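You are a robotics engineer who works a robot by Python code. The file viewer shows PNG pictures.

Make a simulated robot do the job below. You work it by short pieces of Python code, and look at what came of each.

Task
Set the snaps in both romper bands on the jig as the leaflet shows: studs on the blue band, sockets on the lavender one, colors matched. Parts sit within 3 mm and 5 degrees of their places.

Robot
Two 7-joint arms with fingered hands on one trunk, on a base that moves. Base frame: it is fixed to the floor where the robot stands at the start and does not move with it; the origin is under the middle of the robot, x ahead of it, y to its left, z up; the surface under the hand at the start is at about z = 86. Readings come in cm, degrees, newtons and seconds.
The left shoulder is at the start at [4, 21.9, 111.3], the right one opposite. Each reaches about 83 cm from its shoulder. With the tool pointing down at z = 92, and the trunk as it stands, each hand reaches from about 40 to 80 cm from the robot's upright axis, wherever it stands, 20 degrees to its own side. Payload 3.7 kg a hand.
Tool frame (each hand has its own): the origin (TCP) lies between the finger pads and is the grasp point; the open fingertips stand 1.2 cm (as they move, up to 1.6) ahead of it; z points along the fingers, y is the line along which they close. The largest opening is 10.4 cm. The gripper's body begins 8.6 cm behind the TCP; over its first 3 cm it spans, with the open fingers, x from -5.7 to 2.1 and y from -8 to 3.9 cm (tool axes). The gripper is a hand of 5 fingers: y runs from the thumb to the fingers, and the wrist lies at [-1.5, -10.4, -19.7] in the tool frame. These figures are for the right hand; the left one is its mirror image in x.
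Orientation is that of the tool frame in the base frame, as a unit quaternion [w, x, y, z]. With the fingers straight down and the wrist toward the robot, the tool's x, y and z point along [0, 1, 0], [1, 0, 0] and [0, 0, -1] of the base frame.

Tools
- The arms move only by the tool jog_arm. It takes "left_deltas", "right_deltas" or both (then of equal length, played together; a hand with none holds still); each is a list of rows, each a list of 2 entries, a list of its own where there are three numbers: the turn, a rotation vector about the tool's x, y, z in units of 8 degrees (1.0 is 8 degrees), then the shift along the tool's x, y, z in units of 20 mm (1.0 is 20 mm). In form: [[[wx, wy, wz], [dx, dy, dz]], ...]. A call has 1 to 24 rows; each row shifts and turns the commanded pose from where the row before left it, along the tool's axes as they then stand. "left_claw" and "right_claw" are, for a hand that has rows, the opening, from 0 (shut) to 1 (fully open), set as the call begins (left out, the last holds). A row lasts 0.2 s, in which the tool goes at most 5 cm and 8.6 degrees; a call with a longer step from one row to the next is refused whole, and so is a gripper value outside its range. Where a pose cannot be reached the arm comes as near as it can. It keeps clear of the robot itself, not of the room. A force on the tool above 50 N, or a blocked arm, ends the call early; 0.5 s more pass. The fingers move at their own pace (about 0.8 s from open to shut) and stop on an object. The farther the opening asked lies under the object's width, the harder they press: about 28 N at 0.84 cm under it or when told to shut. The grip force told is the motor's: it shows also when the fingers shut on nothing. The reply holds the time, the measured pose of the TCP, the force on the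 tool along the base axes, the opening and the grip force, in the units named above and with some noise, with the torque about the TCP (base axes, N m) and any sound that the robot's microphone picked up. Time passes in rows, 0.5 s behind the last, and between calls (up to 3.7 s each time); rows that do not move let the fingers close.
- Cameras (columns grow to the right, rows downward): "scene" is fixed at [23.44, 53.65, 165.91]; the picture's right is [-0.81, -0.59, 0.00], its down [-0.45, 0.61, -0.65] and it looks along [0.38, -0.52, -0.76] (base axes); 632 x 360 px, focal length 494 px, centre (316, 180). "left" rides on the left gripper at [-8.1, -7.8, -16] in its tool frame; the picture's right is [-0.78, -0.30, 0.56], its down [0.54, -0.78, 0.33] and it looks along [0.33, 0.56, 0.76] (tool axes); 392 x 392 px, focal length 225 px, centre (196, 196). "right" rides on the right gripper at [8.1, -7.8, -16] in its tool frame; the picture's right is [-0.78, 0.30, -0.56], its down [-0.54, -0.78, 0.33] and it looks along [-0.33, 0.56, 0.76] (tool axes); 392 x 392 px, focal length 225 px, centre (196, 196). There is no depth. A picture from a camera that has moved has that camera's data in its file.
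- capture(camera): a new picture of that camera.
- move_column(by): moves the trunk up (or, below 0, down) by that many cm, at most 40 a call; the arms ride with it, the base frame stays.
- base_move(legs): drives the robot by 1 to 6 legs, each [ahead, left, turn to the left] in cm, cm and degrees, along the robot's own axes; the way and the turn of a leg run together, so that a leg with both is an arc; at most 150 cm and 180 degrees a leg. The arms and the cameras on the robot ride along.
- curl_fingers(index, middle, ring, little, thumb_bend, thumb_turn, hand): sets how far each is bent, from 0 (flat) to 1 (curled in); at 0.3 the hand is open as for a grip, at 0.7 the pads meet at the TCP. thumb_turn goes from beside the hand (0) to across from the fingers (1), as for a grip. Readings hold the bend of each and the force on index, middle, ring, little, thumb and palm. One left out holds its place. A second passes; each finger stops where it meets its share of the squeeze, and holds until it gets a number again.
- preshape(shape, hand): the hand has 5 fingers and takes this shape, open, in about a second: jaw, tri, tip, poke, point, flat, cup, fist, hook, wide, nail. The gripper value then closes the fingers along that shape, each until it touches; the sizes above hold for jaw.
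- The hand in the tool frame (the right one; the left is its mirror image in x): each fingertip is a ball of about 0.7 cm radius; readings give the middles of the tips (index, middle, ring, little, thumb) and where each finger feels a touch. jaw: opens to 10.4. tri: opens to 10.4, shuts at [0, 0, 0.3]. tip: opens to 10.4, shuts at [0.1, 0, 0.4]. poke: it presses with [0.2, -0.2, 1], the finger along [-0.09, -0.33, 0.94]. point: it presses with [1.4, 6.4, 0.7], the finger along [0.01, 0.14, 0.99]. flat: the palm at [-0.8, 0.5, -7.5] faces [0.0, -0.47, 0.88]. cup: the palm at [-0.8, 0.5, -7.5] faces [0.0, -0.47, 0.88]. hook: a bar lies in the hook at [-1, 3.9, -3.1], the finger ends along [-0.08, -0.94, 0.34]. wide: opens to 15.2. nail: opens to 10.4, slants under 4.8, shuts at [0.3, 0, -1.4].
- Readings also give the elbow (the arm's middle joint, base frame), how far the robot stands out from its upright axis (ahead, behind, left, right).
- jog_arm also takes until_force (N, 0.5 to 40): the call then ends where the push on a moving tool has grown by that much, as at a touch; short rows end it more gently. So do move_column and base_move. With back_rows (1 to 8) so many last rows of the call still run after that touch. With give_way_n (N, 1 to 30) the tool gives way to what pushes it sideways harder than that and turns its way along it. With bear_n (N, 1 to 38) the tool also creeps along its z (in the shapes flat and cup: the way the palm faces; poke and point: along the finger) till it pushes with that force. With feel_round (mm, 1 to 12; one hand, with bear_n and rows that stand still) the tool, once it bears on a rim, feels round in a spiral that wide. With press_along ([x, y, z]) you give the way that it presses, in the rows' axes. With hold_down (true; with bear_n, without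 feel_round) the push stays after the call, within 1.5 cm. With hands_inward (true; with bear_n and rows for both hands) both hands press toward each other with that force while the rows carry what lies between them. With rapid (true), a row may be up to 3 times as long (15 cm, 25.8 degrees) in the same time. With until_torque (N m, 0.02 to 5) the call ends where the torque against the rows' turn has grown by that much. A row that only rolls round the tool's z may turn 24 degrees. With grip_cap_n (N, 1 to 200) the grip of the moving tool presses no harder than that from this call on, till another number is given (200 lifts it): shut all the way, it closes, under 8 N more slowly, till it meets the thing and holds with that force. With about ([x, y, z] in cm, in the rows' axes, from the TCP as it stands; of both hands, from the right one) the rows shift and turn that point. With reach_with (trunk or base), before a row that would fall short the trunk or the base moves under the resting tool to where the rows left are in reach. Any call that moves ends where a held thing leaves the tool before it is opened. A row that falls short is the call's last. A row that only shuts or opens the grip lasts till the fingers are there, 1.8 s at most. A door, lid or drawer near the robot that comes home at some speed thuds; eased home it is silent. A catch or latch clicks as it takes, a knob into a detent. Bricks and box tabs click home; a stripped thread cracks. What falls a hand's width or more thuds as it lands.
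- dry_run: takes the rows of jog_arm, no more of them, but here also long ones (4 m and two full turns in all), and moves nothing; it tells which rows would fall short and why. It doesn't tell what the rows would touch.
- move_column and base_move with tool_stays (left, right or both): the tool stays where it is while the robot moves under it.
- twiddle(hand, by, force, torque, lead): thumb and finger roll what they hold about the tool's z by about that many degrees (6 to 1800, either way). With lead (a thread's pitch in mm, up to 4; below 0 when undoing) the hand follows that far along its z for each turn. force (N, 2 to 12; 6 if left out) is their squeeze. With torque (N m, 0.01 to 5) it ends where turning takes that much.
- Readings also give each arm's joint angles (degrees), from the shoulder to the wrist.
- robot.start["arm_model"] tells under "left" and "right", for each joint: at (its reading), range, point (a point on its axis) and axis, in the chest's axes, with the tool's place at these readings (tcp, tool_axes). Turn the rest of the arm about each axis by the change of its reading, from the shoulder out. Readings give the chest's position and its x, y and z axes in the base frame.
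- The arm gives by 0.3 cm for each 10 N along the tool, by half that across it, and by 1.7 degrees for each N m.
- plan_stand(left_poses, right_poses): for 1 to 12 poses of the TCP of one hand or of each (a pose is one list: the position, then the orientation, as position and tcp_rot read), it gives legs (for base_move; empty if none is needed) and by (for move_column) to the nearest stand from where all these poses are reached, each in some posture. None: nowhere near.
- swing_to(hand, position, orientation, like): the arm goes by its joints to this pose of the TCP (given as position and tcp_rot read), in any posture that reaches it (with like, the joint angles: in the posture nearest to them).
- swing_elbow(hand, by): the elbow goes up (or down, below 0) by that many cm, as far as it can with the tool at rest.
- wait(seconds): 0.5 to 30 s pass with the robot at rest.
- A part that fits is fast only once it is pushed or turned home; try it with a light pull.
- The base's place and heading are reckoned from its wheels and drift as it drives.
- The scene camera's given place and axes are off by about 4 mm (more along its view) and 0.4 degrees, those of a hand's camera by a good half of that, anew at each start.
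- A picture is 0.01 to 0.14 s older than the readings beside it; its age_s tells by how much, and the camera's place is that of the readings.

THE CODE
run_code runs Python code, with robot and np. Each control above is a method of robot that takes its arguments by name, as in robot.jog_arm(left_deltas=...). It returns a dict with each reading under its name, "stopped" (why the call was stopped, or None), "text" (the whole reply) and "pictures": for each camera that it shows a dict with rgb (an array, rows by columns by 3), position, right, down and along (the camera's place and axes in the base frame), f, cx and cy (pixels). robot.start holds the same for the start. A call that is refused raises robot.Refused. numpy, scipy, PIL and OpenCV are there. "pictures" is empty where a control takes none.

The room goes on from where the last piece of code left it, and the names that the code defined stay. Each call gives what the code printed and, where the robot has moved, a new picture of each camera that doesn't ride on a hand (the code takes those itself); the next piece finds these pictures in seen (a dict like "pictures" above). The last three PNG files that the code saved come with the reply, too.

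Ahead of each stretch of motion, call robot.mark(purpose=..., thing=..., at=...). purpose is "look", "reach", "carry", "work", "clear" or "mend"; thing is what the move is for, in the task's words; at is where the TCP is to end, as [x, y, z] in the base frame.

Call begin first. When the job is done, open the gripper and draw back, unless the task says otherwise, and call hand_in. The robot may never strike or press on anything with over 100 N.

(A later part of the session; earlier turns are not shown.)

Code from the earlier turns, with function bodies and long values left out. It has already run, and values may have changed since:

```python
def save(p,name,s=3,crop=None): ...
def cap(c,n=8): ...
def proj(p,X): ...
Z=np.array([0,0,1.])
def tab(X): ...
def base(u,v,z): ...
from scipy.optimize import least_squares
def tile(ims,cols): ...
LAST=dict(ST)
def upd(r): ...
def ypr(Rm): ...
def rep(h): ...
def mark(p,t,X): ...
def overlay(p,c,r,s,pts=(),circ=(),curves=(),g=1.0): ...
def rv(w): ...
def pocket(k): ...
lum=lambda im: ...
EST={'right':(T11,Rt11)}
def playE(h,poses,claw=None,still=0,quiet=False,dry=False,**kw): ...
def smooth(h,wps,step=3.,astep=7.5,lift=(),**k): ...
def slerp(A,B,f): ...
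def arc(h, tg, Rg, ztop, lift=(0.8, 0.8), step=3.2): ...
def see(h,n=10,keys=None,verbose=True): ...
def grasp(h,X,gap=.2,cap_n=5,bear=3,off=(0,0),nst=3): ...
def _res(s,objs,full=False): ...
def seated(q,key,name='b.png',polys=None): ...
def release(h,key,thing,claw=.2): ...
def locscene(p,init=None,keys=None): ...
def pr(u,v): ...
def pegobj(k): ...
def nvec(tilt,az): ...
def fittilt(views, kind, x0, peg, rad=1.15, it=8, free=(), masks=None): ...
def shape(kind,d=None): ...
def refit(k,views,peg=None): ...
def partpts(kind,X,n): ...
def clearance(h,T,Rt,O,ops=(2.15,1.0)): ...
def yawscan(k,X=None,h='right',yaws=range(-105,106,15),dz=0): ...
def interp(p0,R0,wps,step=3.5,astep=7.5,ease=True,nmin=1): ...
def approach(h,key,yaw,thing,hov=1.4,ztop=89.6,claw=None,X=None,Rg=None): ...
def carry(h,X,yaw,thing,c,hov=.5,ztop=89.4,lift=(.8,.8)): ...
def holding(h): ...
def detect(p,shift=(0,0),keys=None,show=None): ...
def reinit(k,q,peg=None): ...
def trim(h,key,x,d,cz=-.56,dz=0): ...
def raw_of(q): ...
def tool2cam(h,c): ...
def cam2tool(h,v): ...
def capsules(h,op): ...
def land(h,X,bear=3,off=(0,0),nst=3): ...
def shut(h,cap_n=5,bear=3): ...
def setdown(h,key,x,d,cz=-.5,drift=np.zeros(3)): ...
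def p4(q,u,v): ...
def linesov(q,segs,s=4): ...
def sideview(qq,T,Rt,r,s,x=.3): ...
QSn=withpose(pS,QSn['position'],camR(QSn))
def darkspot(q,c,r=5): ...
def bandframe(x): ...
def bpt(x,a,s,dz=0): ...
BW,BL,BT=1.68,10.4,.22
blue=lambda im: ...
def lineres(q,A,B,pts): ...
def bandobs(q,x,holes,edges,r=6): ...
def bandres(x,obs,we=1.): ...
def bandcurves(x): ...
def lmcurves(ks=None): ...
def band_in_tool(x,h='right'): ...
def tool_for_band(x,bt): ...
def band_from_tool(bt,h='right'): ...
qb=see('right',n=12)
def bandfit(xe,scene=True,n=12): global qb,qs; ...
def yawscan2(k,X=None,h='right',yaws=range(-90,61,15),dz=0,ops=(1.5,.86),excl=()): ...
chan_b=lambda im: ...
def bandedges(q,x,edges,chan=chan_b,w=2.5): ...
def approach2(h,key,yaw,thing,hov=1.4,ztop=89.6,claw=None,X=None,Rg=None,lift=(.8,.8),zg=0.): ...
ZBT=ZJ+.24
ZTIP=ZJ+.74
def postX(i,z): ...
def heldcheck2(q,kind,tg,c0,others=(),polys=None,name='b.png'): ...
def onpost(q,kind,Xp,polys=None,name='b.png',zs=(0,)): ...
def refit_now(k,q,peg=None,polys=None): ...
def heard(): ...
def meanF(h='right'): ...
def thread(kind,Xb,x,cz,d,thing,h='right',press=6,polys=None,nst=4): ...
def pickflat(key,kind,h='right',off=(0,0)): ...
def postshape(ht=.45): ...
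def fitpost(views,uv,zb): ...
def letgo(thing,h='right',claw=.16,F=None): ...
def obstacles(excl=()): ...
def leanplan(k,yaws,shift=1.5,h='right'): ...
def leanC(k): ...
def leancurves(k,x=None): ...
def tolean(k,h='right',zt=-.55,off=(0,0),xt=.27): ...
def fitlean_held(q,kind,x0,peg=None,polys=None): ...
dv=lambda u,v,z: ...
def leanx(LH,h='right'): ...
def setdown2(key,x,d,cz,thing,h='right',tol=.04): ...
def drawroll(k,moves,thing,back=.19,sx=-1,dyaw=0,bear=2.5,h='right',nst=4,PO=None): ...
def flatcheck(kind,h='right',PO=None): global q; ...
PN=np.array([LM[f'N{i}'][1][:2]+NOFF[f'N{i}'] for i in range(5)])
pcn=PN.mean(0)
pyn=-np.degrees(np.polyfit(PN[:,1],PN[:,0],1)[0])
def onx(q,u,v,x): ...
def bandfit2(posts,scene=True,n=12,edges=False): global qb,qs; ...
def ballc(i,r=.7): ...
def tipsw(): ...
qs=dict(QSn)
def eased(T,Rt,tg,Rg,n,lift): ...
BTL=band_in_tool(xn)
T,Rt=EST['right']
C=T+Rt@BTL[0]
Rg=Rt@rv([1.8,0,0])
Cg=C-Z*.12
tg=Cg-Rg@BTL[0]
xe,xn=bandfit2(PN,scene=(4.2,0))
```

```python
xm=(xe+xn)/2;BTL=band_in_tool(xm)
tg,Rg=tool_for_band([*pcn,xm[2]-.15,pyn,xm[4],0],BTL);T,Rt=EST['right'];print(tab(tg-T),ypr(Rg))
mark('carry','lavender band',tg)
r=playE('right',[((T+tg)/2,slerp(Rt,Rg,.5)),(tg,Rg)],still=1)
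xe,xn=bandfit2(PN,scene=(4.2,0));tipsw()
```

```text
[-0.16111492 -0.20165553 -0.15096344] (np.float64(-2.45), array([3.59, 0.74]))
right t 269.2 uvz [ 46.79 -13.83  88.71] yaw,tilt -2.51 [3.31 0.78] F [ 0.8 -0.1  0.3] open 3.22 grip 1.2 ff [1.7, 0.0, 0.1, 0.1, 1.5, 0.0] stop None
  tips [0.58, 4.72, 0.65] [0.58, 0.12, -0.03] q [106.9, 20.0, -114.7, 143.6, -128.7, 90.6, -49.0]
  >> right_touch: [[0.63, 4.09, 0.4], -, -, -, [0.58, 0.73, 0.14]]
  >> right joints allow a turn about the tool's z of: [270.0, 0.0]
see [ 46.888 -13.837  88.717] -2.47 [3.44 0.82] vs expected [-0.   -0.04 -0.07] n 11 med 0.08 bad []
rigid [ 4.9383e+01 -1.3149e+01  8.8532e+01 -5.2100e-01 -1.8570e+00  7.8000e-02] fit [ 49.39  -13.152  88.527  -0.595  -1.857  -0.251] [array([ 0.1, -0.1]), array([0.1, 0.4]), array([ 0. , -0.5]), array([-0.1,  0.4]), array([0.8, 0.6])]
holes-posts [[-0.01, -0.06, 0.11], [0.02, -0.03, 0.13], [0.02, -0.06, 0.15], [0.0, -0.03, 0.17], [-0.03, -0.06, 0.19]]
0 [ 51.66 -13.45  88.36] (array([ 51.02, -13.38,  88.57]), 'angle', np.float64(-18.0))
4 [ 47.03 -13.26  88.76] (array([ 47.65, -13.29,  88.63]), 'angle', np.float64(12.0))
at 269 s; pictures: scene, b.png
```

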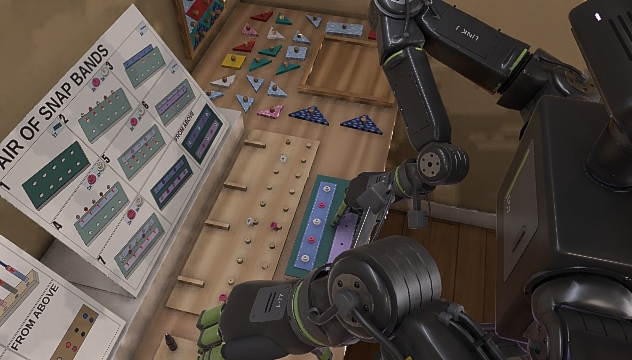

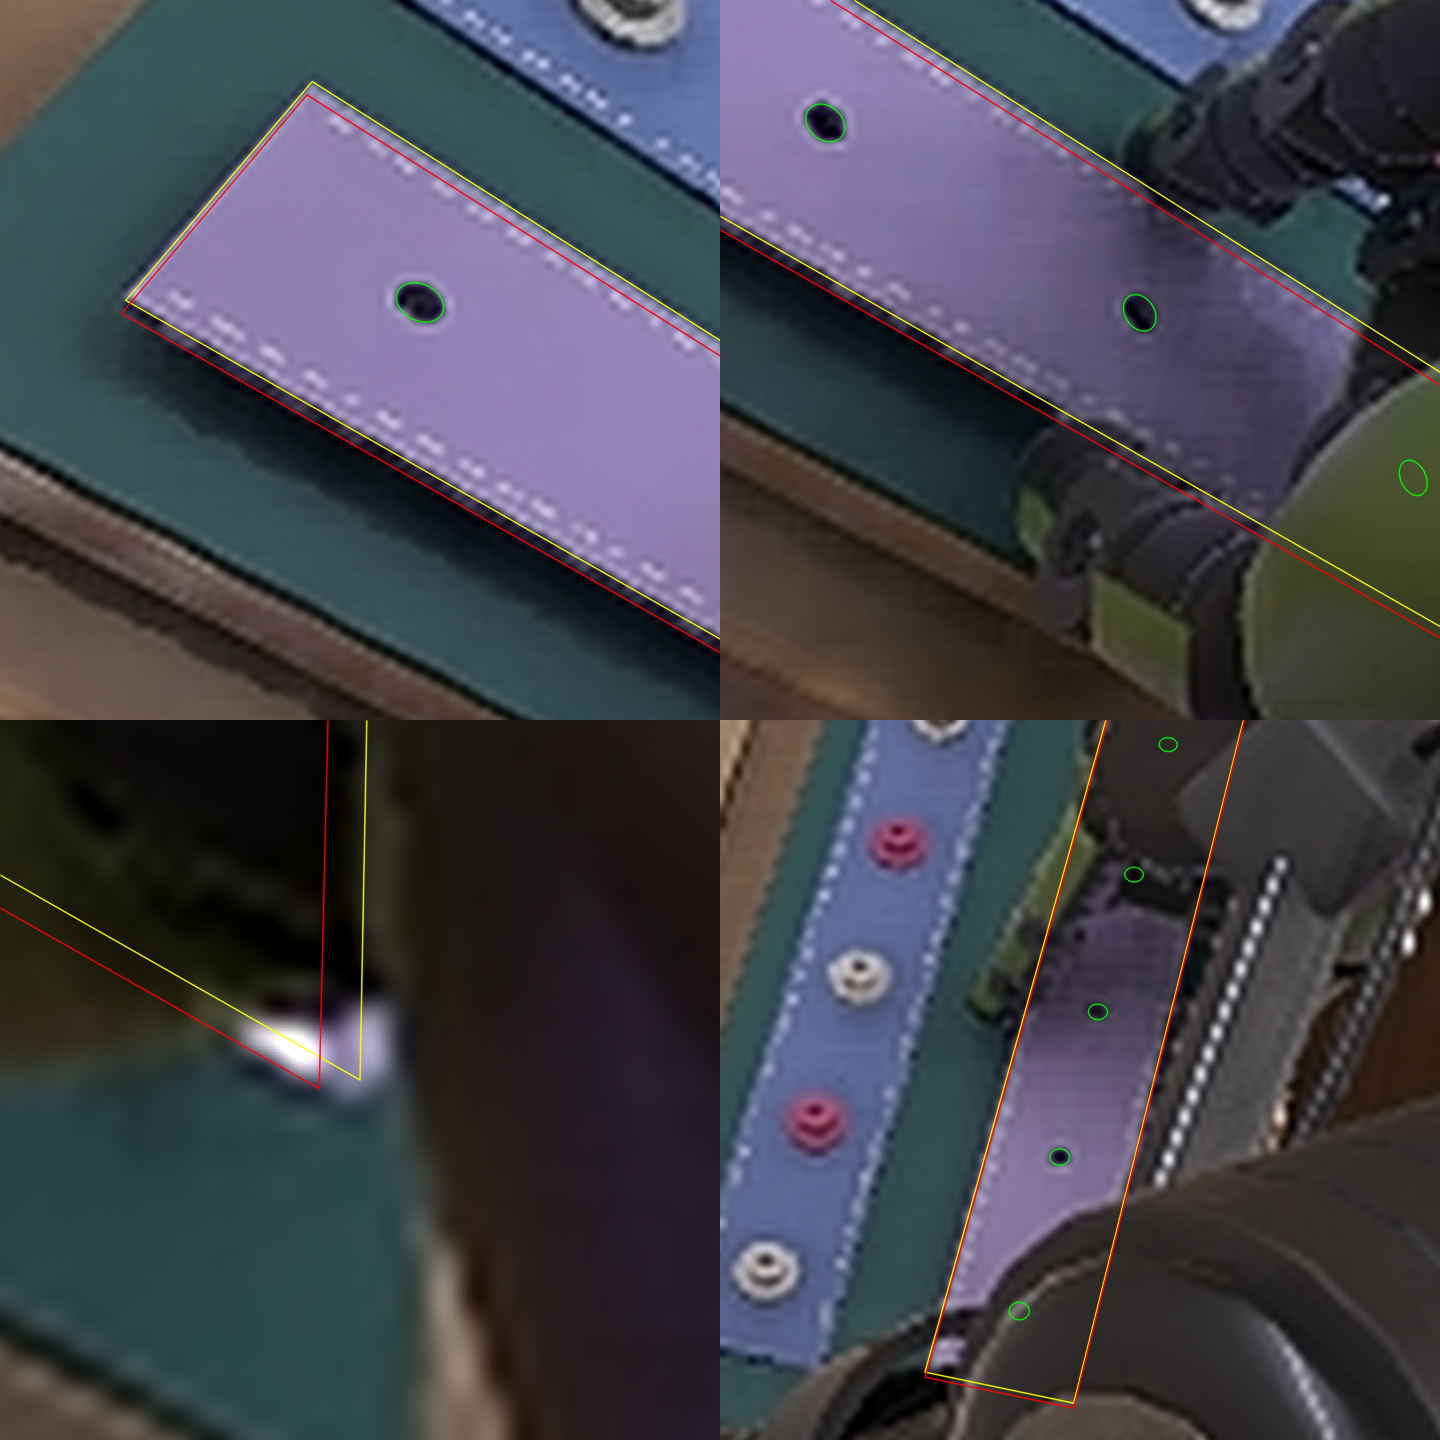

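```python
T,Rt=EST['right'];tg=T+dv(0,.04,-.2)
mark('carry','lavender band',tg)
r=playE('right',[((T+tg)/2,Rt),(tg,Rt)],still=2)
xe,xn=bandfit2(PN,scene=(4.2,0));tipsw()
```

```text
right t 270.4 uvz [ 46.95 -13.7   88.65] yaw,tilt -2.51 [3.47 0.75] F [1.  0.3 1.4] open 3.35 grip 1.4 ff [1.1, 0.0, 0.0, 0.1, 2.6, 0.1] stop None
  tips [0.66, 4.75, 0.59] [0.58, -0.12, -0.02] q [106.6, 19.8, -114.9, 143.5, -129.1, 90.8, -48.7]
  >> right_touch: [[0.75, 4.34, 0.78], -, -, -, [0.92, -0.04, 0.73]]
  >> right joints allow a turn about the tool's z of: [270.0, 0.0]
see [ 46.908 -13.741  88.611] -2.52 [3.51 0.94] vs expected [0.02 0.06 0.09] n 11 med 0.08 bad []
rigid [ 49.404 -13.055  88.431  -0.566  -1.794   0.199] fit [ 4.9285e+01 -1.3079e+01  8.8403e+01  3.7000e-02 -1.7940e+00  1.7200e-01] [array([0.3, 0.3]), array([-0.4, -0.7]), array([0.1, 0.2]), array([ 0.8, -0.4]), array([-0.4,  0.4])]
holes-posts [[-0.21, 0.01, 0.05], [-0.13, 0.04, 0.04], [-0.09, 0.02, 0.03], [-0.06, 0.04, 0.01], [-0.05, 0.02, 0.0]]
0 [ 51.71 -13.28  88.32] (array([ 51.32, -13.17,  88.11]), 'angle', np.float64(28.0))
4 [ 46.81 -13.16  88.63] (array([ 46.95, -12.81,  87.9 ]), 'angle', np.float64(79.0))
at 270 s; pictures: scene, b.png
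```

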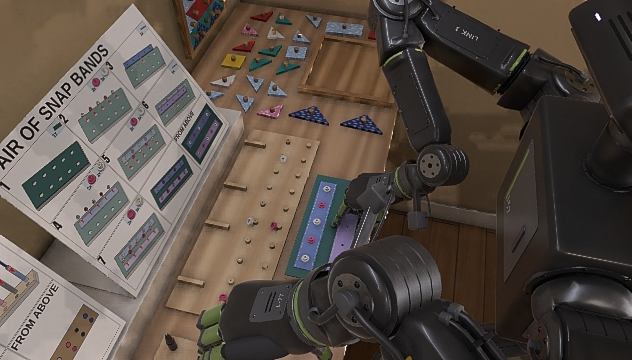

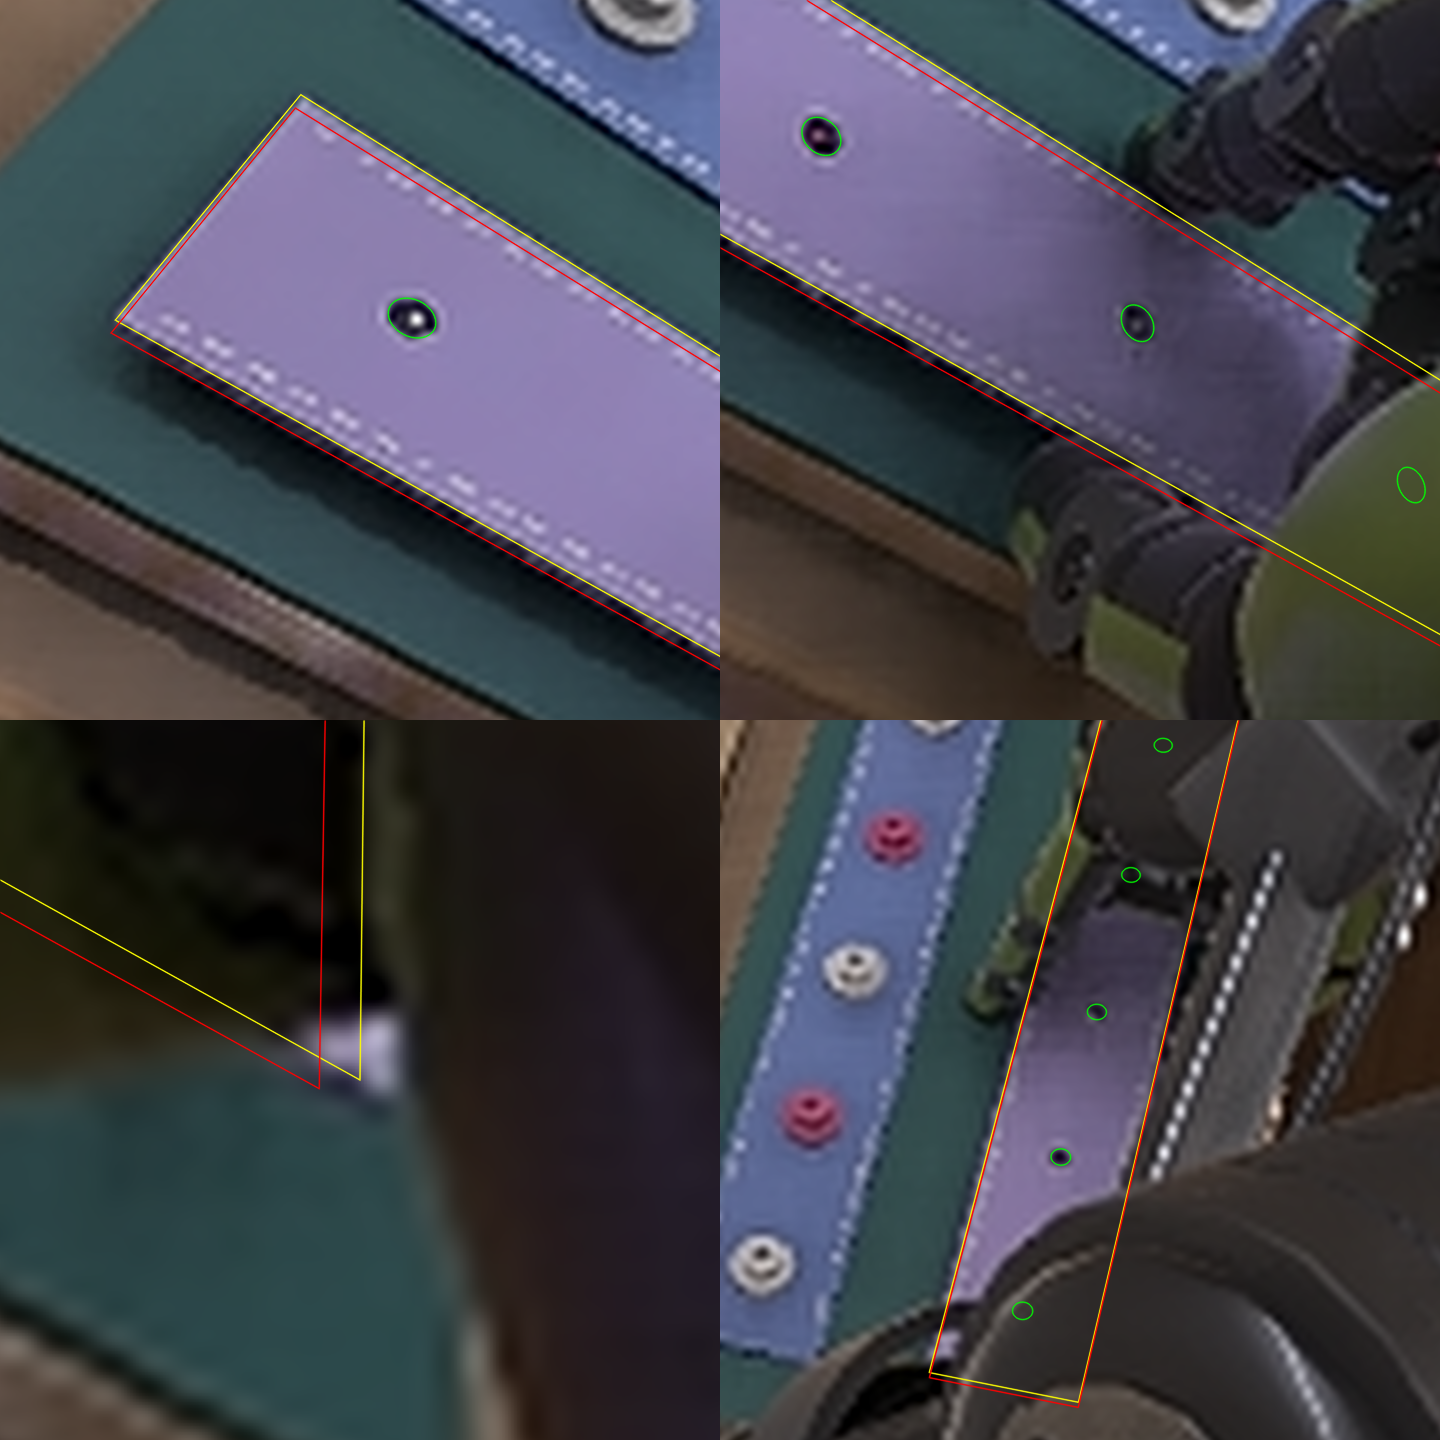

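```python
tl=[]
for i in range(3):
    c=proj(qb,base(*PN[i],ZTIP))
    tl.append(overlay(qb,tuple(np.round(c)),8,36,pts=[(base(*PN[i],ZTIP),(255,0,0)),(base(*PN[i],ZTIP-.2),(0,128,255))],curves=bandcurves(xn),g=.6))
for i in (1,2):
    c=proj(qs,base(*PN[i],ZTIP))
    tl.append(overlay(qs,tuple(np.round(c)),8,36,pts=[(base(*PN[i],ZTIP),(255,0,0))],curves=bandcurves(xn),g=.6))
save(tile(tl,3),'b.png',1)
ob=bandobs(qb,xn,(),[((-BW,9.5,0),(-BW,2,0)),((BW,9.5,0),(BW,2,0))]) 
print([ (o[2],len(o[3]),np.mean(lineres(qb,bpt(xn,*o[2][0]),bpt(xn,*o[2][1]),o[3])).round(2)) for o in ob])
```

```text
[(((-1.68, 9.5, 0), (-1.68, 2, 0)), 30, np.float64(0.06)), (((1.68, 9.5, 0), (1.68, 2, 0)), 14, np.float64(0.96))]
at 270 s; pictures: b.png
```

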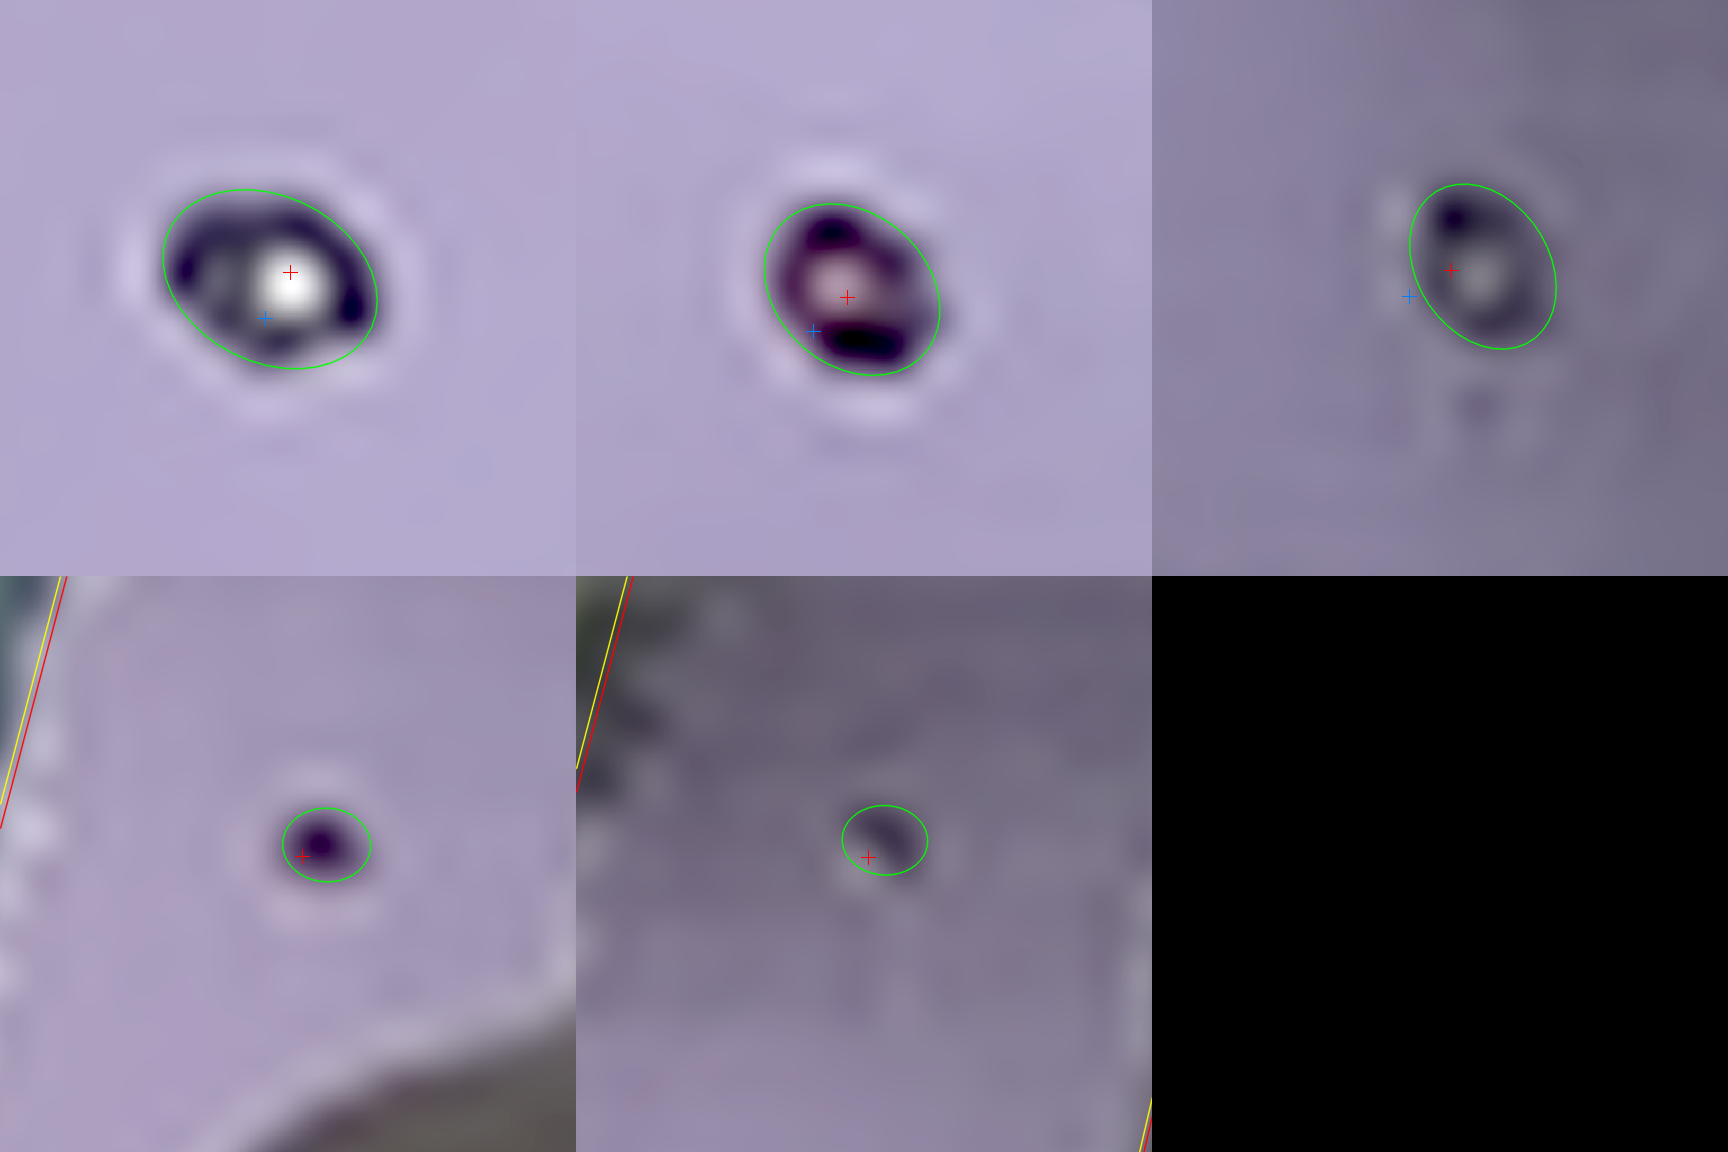

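```python
mark('clear','lavender band',EST['right'][0])
LAST.pop('right_touch',None)
r=upd(robot.curl_fingers(index=.28,hand='right'));rep('right');print(LAST['right_bend'])
qb=see('right',n=12);tipsw()
xf=np.array([*pcn,ZBT,pyn,0,0]);ps=cap('scene',10);qs=dict(QSn);qs['rgb']=ps['rgb']
pts=[(base(*p,ZTIP),(255,0,0)) for p in PN]
save(tile([overlay(qb,(100,165),45,8,curves=bandcurves(xf),pts=pts),overlay(qb,(185,215),45,8,curves=bandcurves(xf),pts=pts),overlay(qb,proj(qb,bpt(xf,-BW,-BL)),15,24,curves=bandcurves(xf)),overlay(qs,proj(qs,bpt(xf,0,2)),45,8,curves=bandcurves(xf))],2),'b.png',1)
```

```text
right t 271.7 uvz [ 46.92 -13.69  88.6 ] yaw,tilt -2.42 [3.51 0.91] F [-0.7  0.9  1. ] open 3.63 grip 0.4 ff [0.2, 0.0, 0.0, 0.0, 1.6, 0.1] stop None
  tips [0.69, 5.02, 0.52] [0.52, -0.02, 0.05] q [106.6, 19.8, -114.9, 143.5, -129.1, 90.7, -48.8]
  >> right_touch: [-, -, -, -, [0.98, -0.12, 0.95]]
[0.36, 0.93, 0.95, 0.96, 0.73, 1.0]
see [ 46.904 -13.727  88.551] -2.5 [3.4 0.9] vs expected [-0.    0.01 -0.06] n 10 med 0.06 bad []
0 [ 51.97 -13.25  88.34] 
4 [ 46.91 -13.21  88.51] (array([ 46.88, -12.73,  87.61]), 'angle', np.float64(88.0))
at 272 s; pictures: scene, b.png
```

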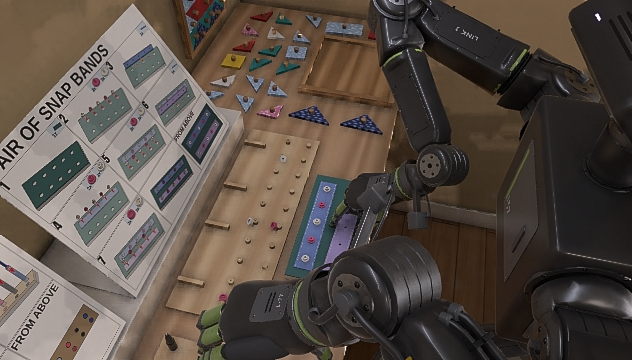

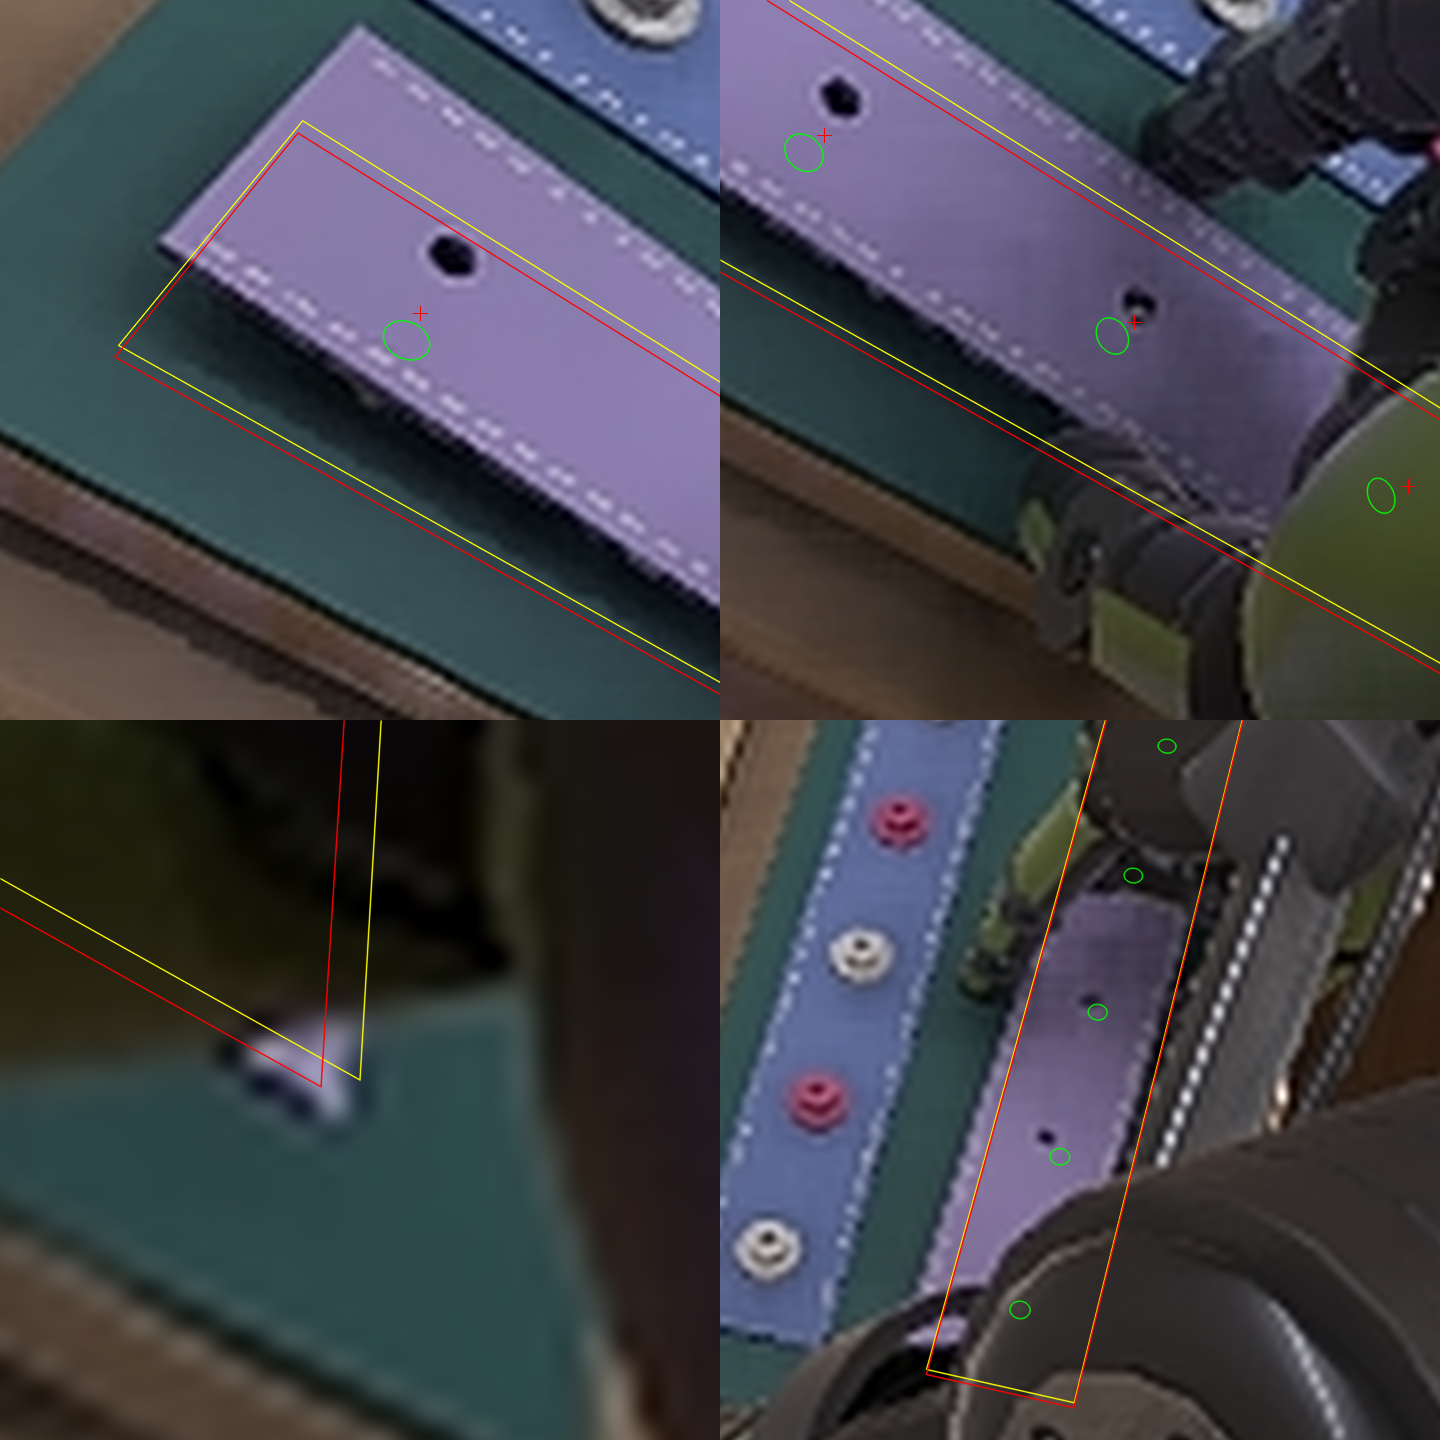

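```python
def px2(c,r,s,xy): return (np.array(xy)+.5-r*s)/s+np.array(c)
h0=px2((100,165),45,8,(451,256));h1=px2((185,215),45,8,(840-720,97));h2=px2((185,215),45,8,(1138-720,303))
cS=proj(qs,bpt(xf,0,2));s1=px2(cS,45,8,(1046-720,1137-720));s2=px2(cS,45,8,(1090-720,1001-720))
obs=[('h',qb,8.4,darkspot(qb,h0,6)),('h',qb,4.2,darkspot(qb,h1,6)),('h',qb,0,darkspot(qb,h2,6)),('h',qs,4.2,darkspot(qs,s1,4))]
x1=least_squares(lambda x:np.r_[np.concatenate(bandres(x,obs)),x[4]/3],xn).x;print(x1.round(3),[a.round(1) for a in bandres(x1,obs)])
obs2=obs[:2]+obs[3:]+bandobs(qb,x1,(),[((-BW,9.8,0),(-BW,2,0)),((BW,9.8,0),(BW,3,0)),((-1.3,BL,0),(1.3,BL,0))])+bandobs(qs,x1,(),[((BW,8,0),(BW,2,0))])
x2=least_squares(lambda x:np.concatenate(bandres(x,obs2)),x1).x;print(x2.round(3),[np.abs(a).mean().round(1) for a in bandres(x2,obs2)])
for x in(x1,x2): print([(tab(bpt(x,0,s,-BT))-np.r_[p,ZTIP]).round(2).tolist() for s,p in zip((8.4,4.2,0,-4.2,-8.4),PN)])
pts=[(base(*p,ZTIP),(255,0,0)) for p in PN]
save(tile([overlay(qb,(100,165),45,10,curves=bandcurves(x2),pts=pts,g=.7),overlay(qb,(185,215),45,10,curves=bandcurves(x2),pts=pts,g=.7),overlay(qb,proj(qb,bpt(xf,-BW,-BL)),15,30,curves=bandcurves(x2),g=.7),overlay(qs,proj(qs,bpt(xf,0,2)),45,10,curves=bandcurves(x2),g=.7)],2),'b.png',1)
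```

```text
[ 49.574 -13.056  88.259  -2.533   0.      2.662] [array([-0.1,  0.4]), array([ 0.3, -0.8]), array([-0.3,  0.4]), array([ 0.2, -0.2])]
[ 49.506 -13.058  88.273  -2.515  -0.944   2.895] [np.float64(2.3), np.float64(1.8), np.float64(1.2), np.float64(0.4), np.float64(3.7), np.float64(0.4), np.float64(1.3)]
[[0.46, 0.03, 0.23], [0.35, 0.07, 0.04], [0.21, 0.05, -0.16], [0.05, 0.08, -0.35], [-0.13, 0.06, -0.55]]
[[0.39, 0.03, 0.28], [0.28, 0.07, 0.07], [0.14, 0.05, -0.14], [-0.02, 0.08, -0.36], [-0.2, 0.07, -0.57]]
at 272 s; pictures: b.png
```

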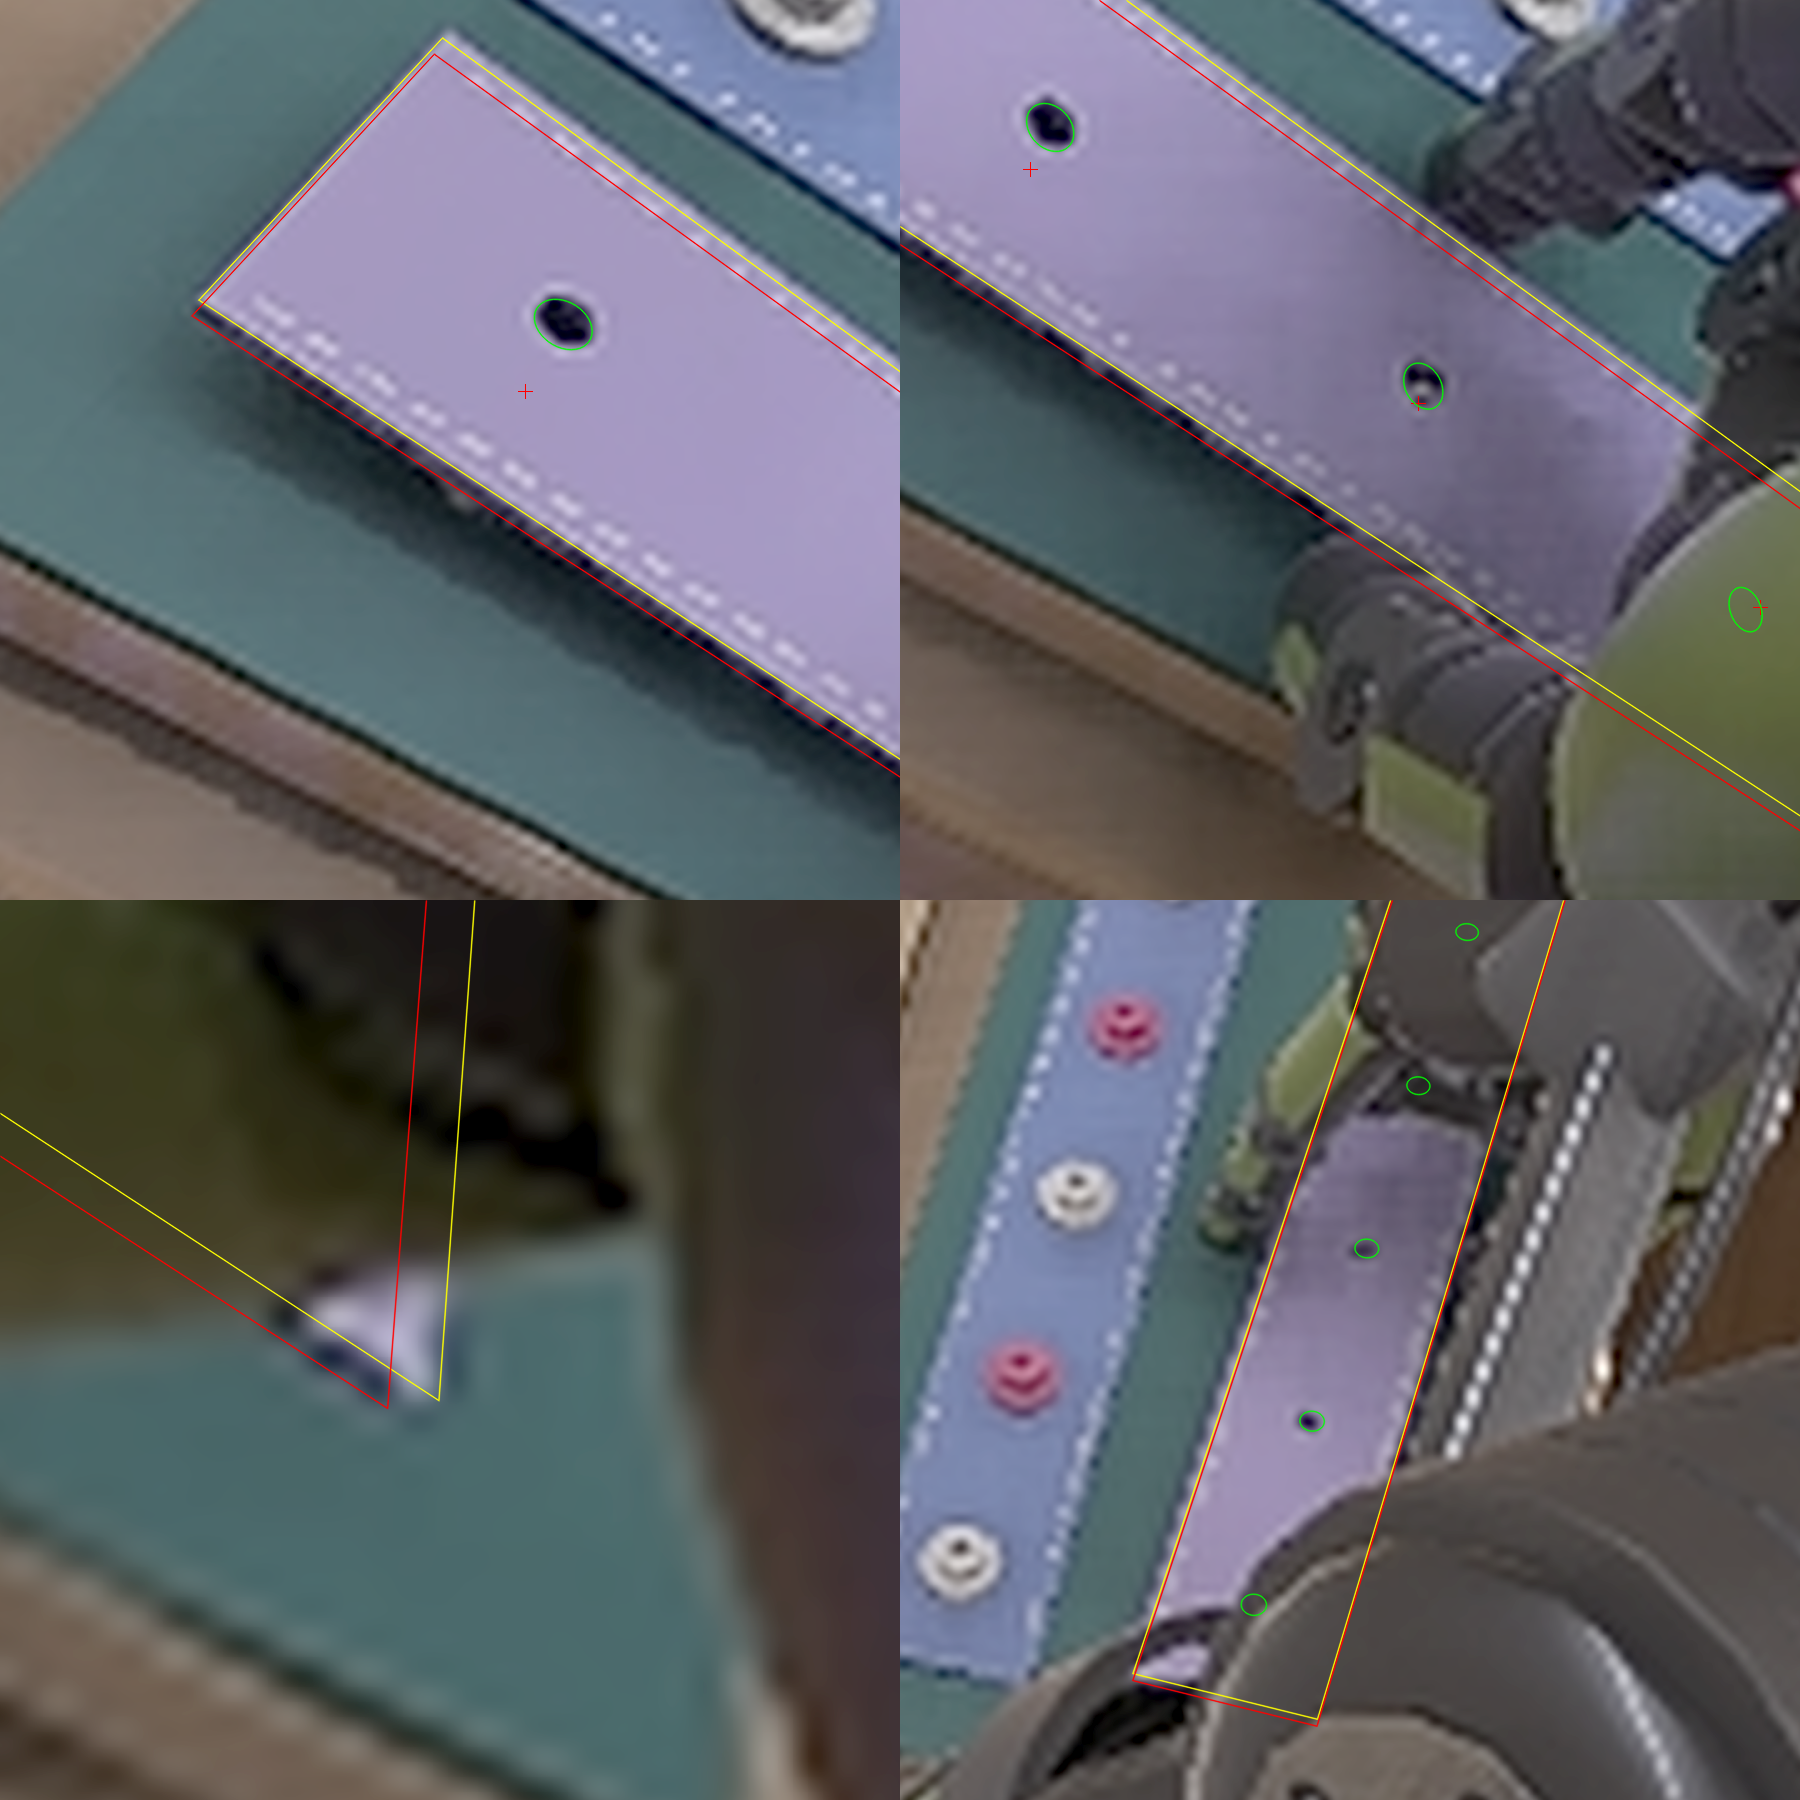

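```python
T,Rt=EST['right'];Ci=ballc(0);ci=np.array(LAST['right_fingertips'][0])
Rg=Rt@rv([.5,0,0]);tg=Ci+dv(-.22,.05,.10)-Rg@ci
mark('mend','lavender band',tg)
LAST.pop('right_touch',None)
T1=T+Z*.12+dv(-.04,0,0)
r=playE('right',[(T1,slerp(Rt,Rg,.3)),(T1+(tg-T1)*.35,slerp(Rt,Rg,.6)),(T1+(tg-T1)*.7,Rg),(tg,Rg)],still=2)
def bandlook(x):
    global qb,qs
    qb=see('right',n=12);tipsw();ps=cap('scene',10);qs=dict(QSn);qs['rgb']=ps['rgb']
    pts=[(base(*p,ZTIP),(255,0,0)) for p in PN]
    save(tile([overlay(qb,(100,165),45,9,curves=bandcurves(x),pts=pts,g=.8),overlay(qb,(185,215),45,9,curves=bandcurves(x),pts=pts,g=.8),overlay(qb,proj(qb,bpt(x,-BW,-BL)),15,27,curves=bandcurves(x),g=.8),overlay(qs,proj(qs,bpt(x,0,2)),45,9,curves=bandcurves(x),g=.8)],2),'b.png',1)
bandlook(xf)
```

```text
right t 273.1 uvz [ 46.7  -13.62  88.69] yaw,tilt -2.5 [2.96 0.69] F [ 1.1  0.2 -0.5] open 3.18 grip 0.3 ff [0.6, 0.0, 0.0, 0.0, 0.0, 0.1] stop None
  tips [0.75, 4.42, 0.49] [0.51, -0.18, 0.02] q [106.8, 19.7, -114.4, 143.4, -128.0, 90.6, -49.1]
  >> right_touch: [[0.59, 4.04, 0.99], -, -, -, -]
  >> right joints allow a turn about the tool's z of: [270.0, 0.0]
see [ 46.742 -13.742  88.663] -2.49 [2.84 0.73] vs expected [ 0.06 -0.06 -0.03] n 10 med 0.04 bad []
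0 [ 51.21 -13.18  88.4 ] (array([ 50.85, -13.31,  87.88]), 'angle', np.float64(55.0))
4 [ 46.59 -13.22  88.64]
at 273 s; pictures: scene, b.png
```

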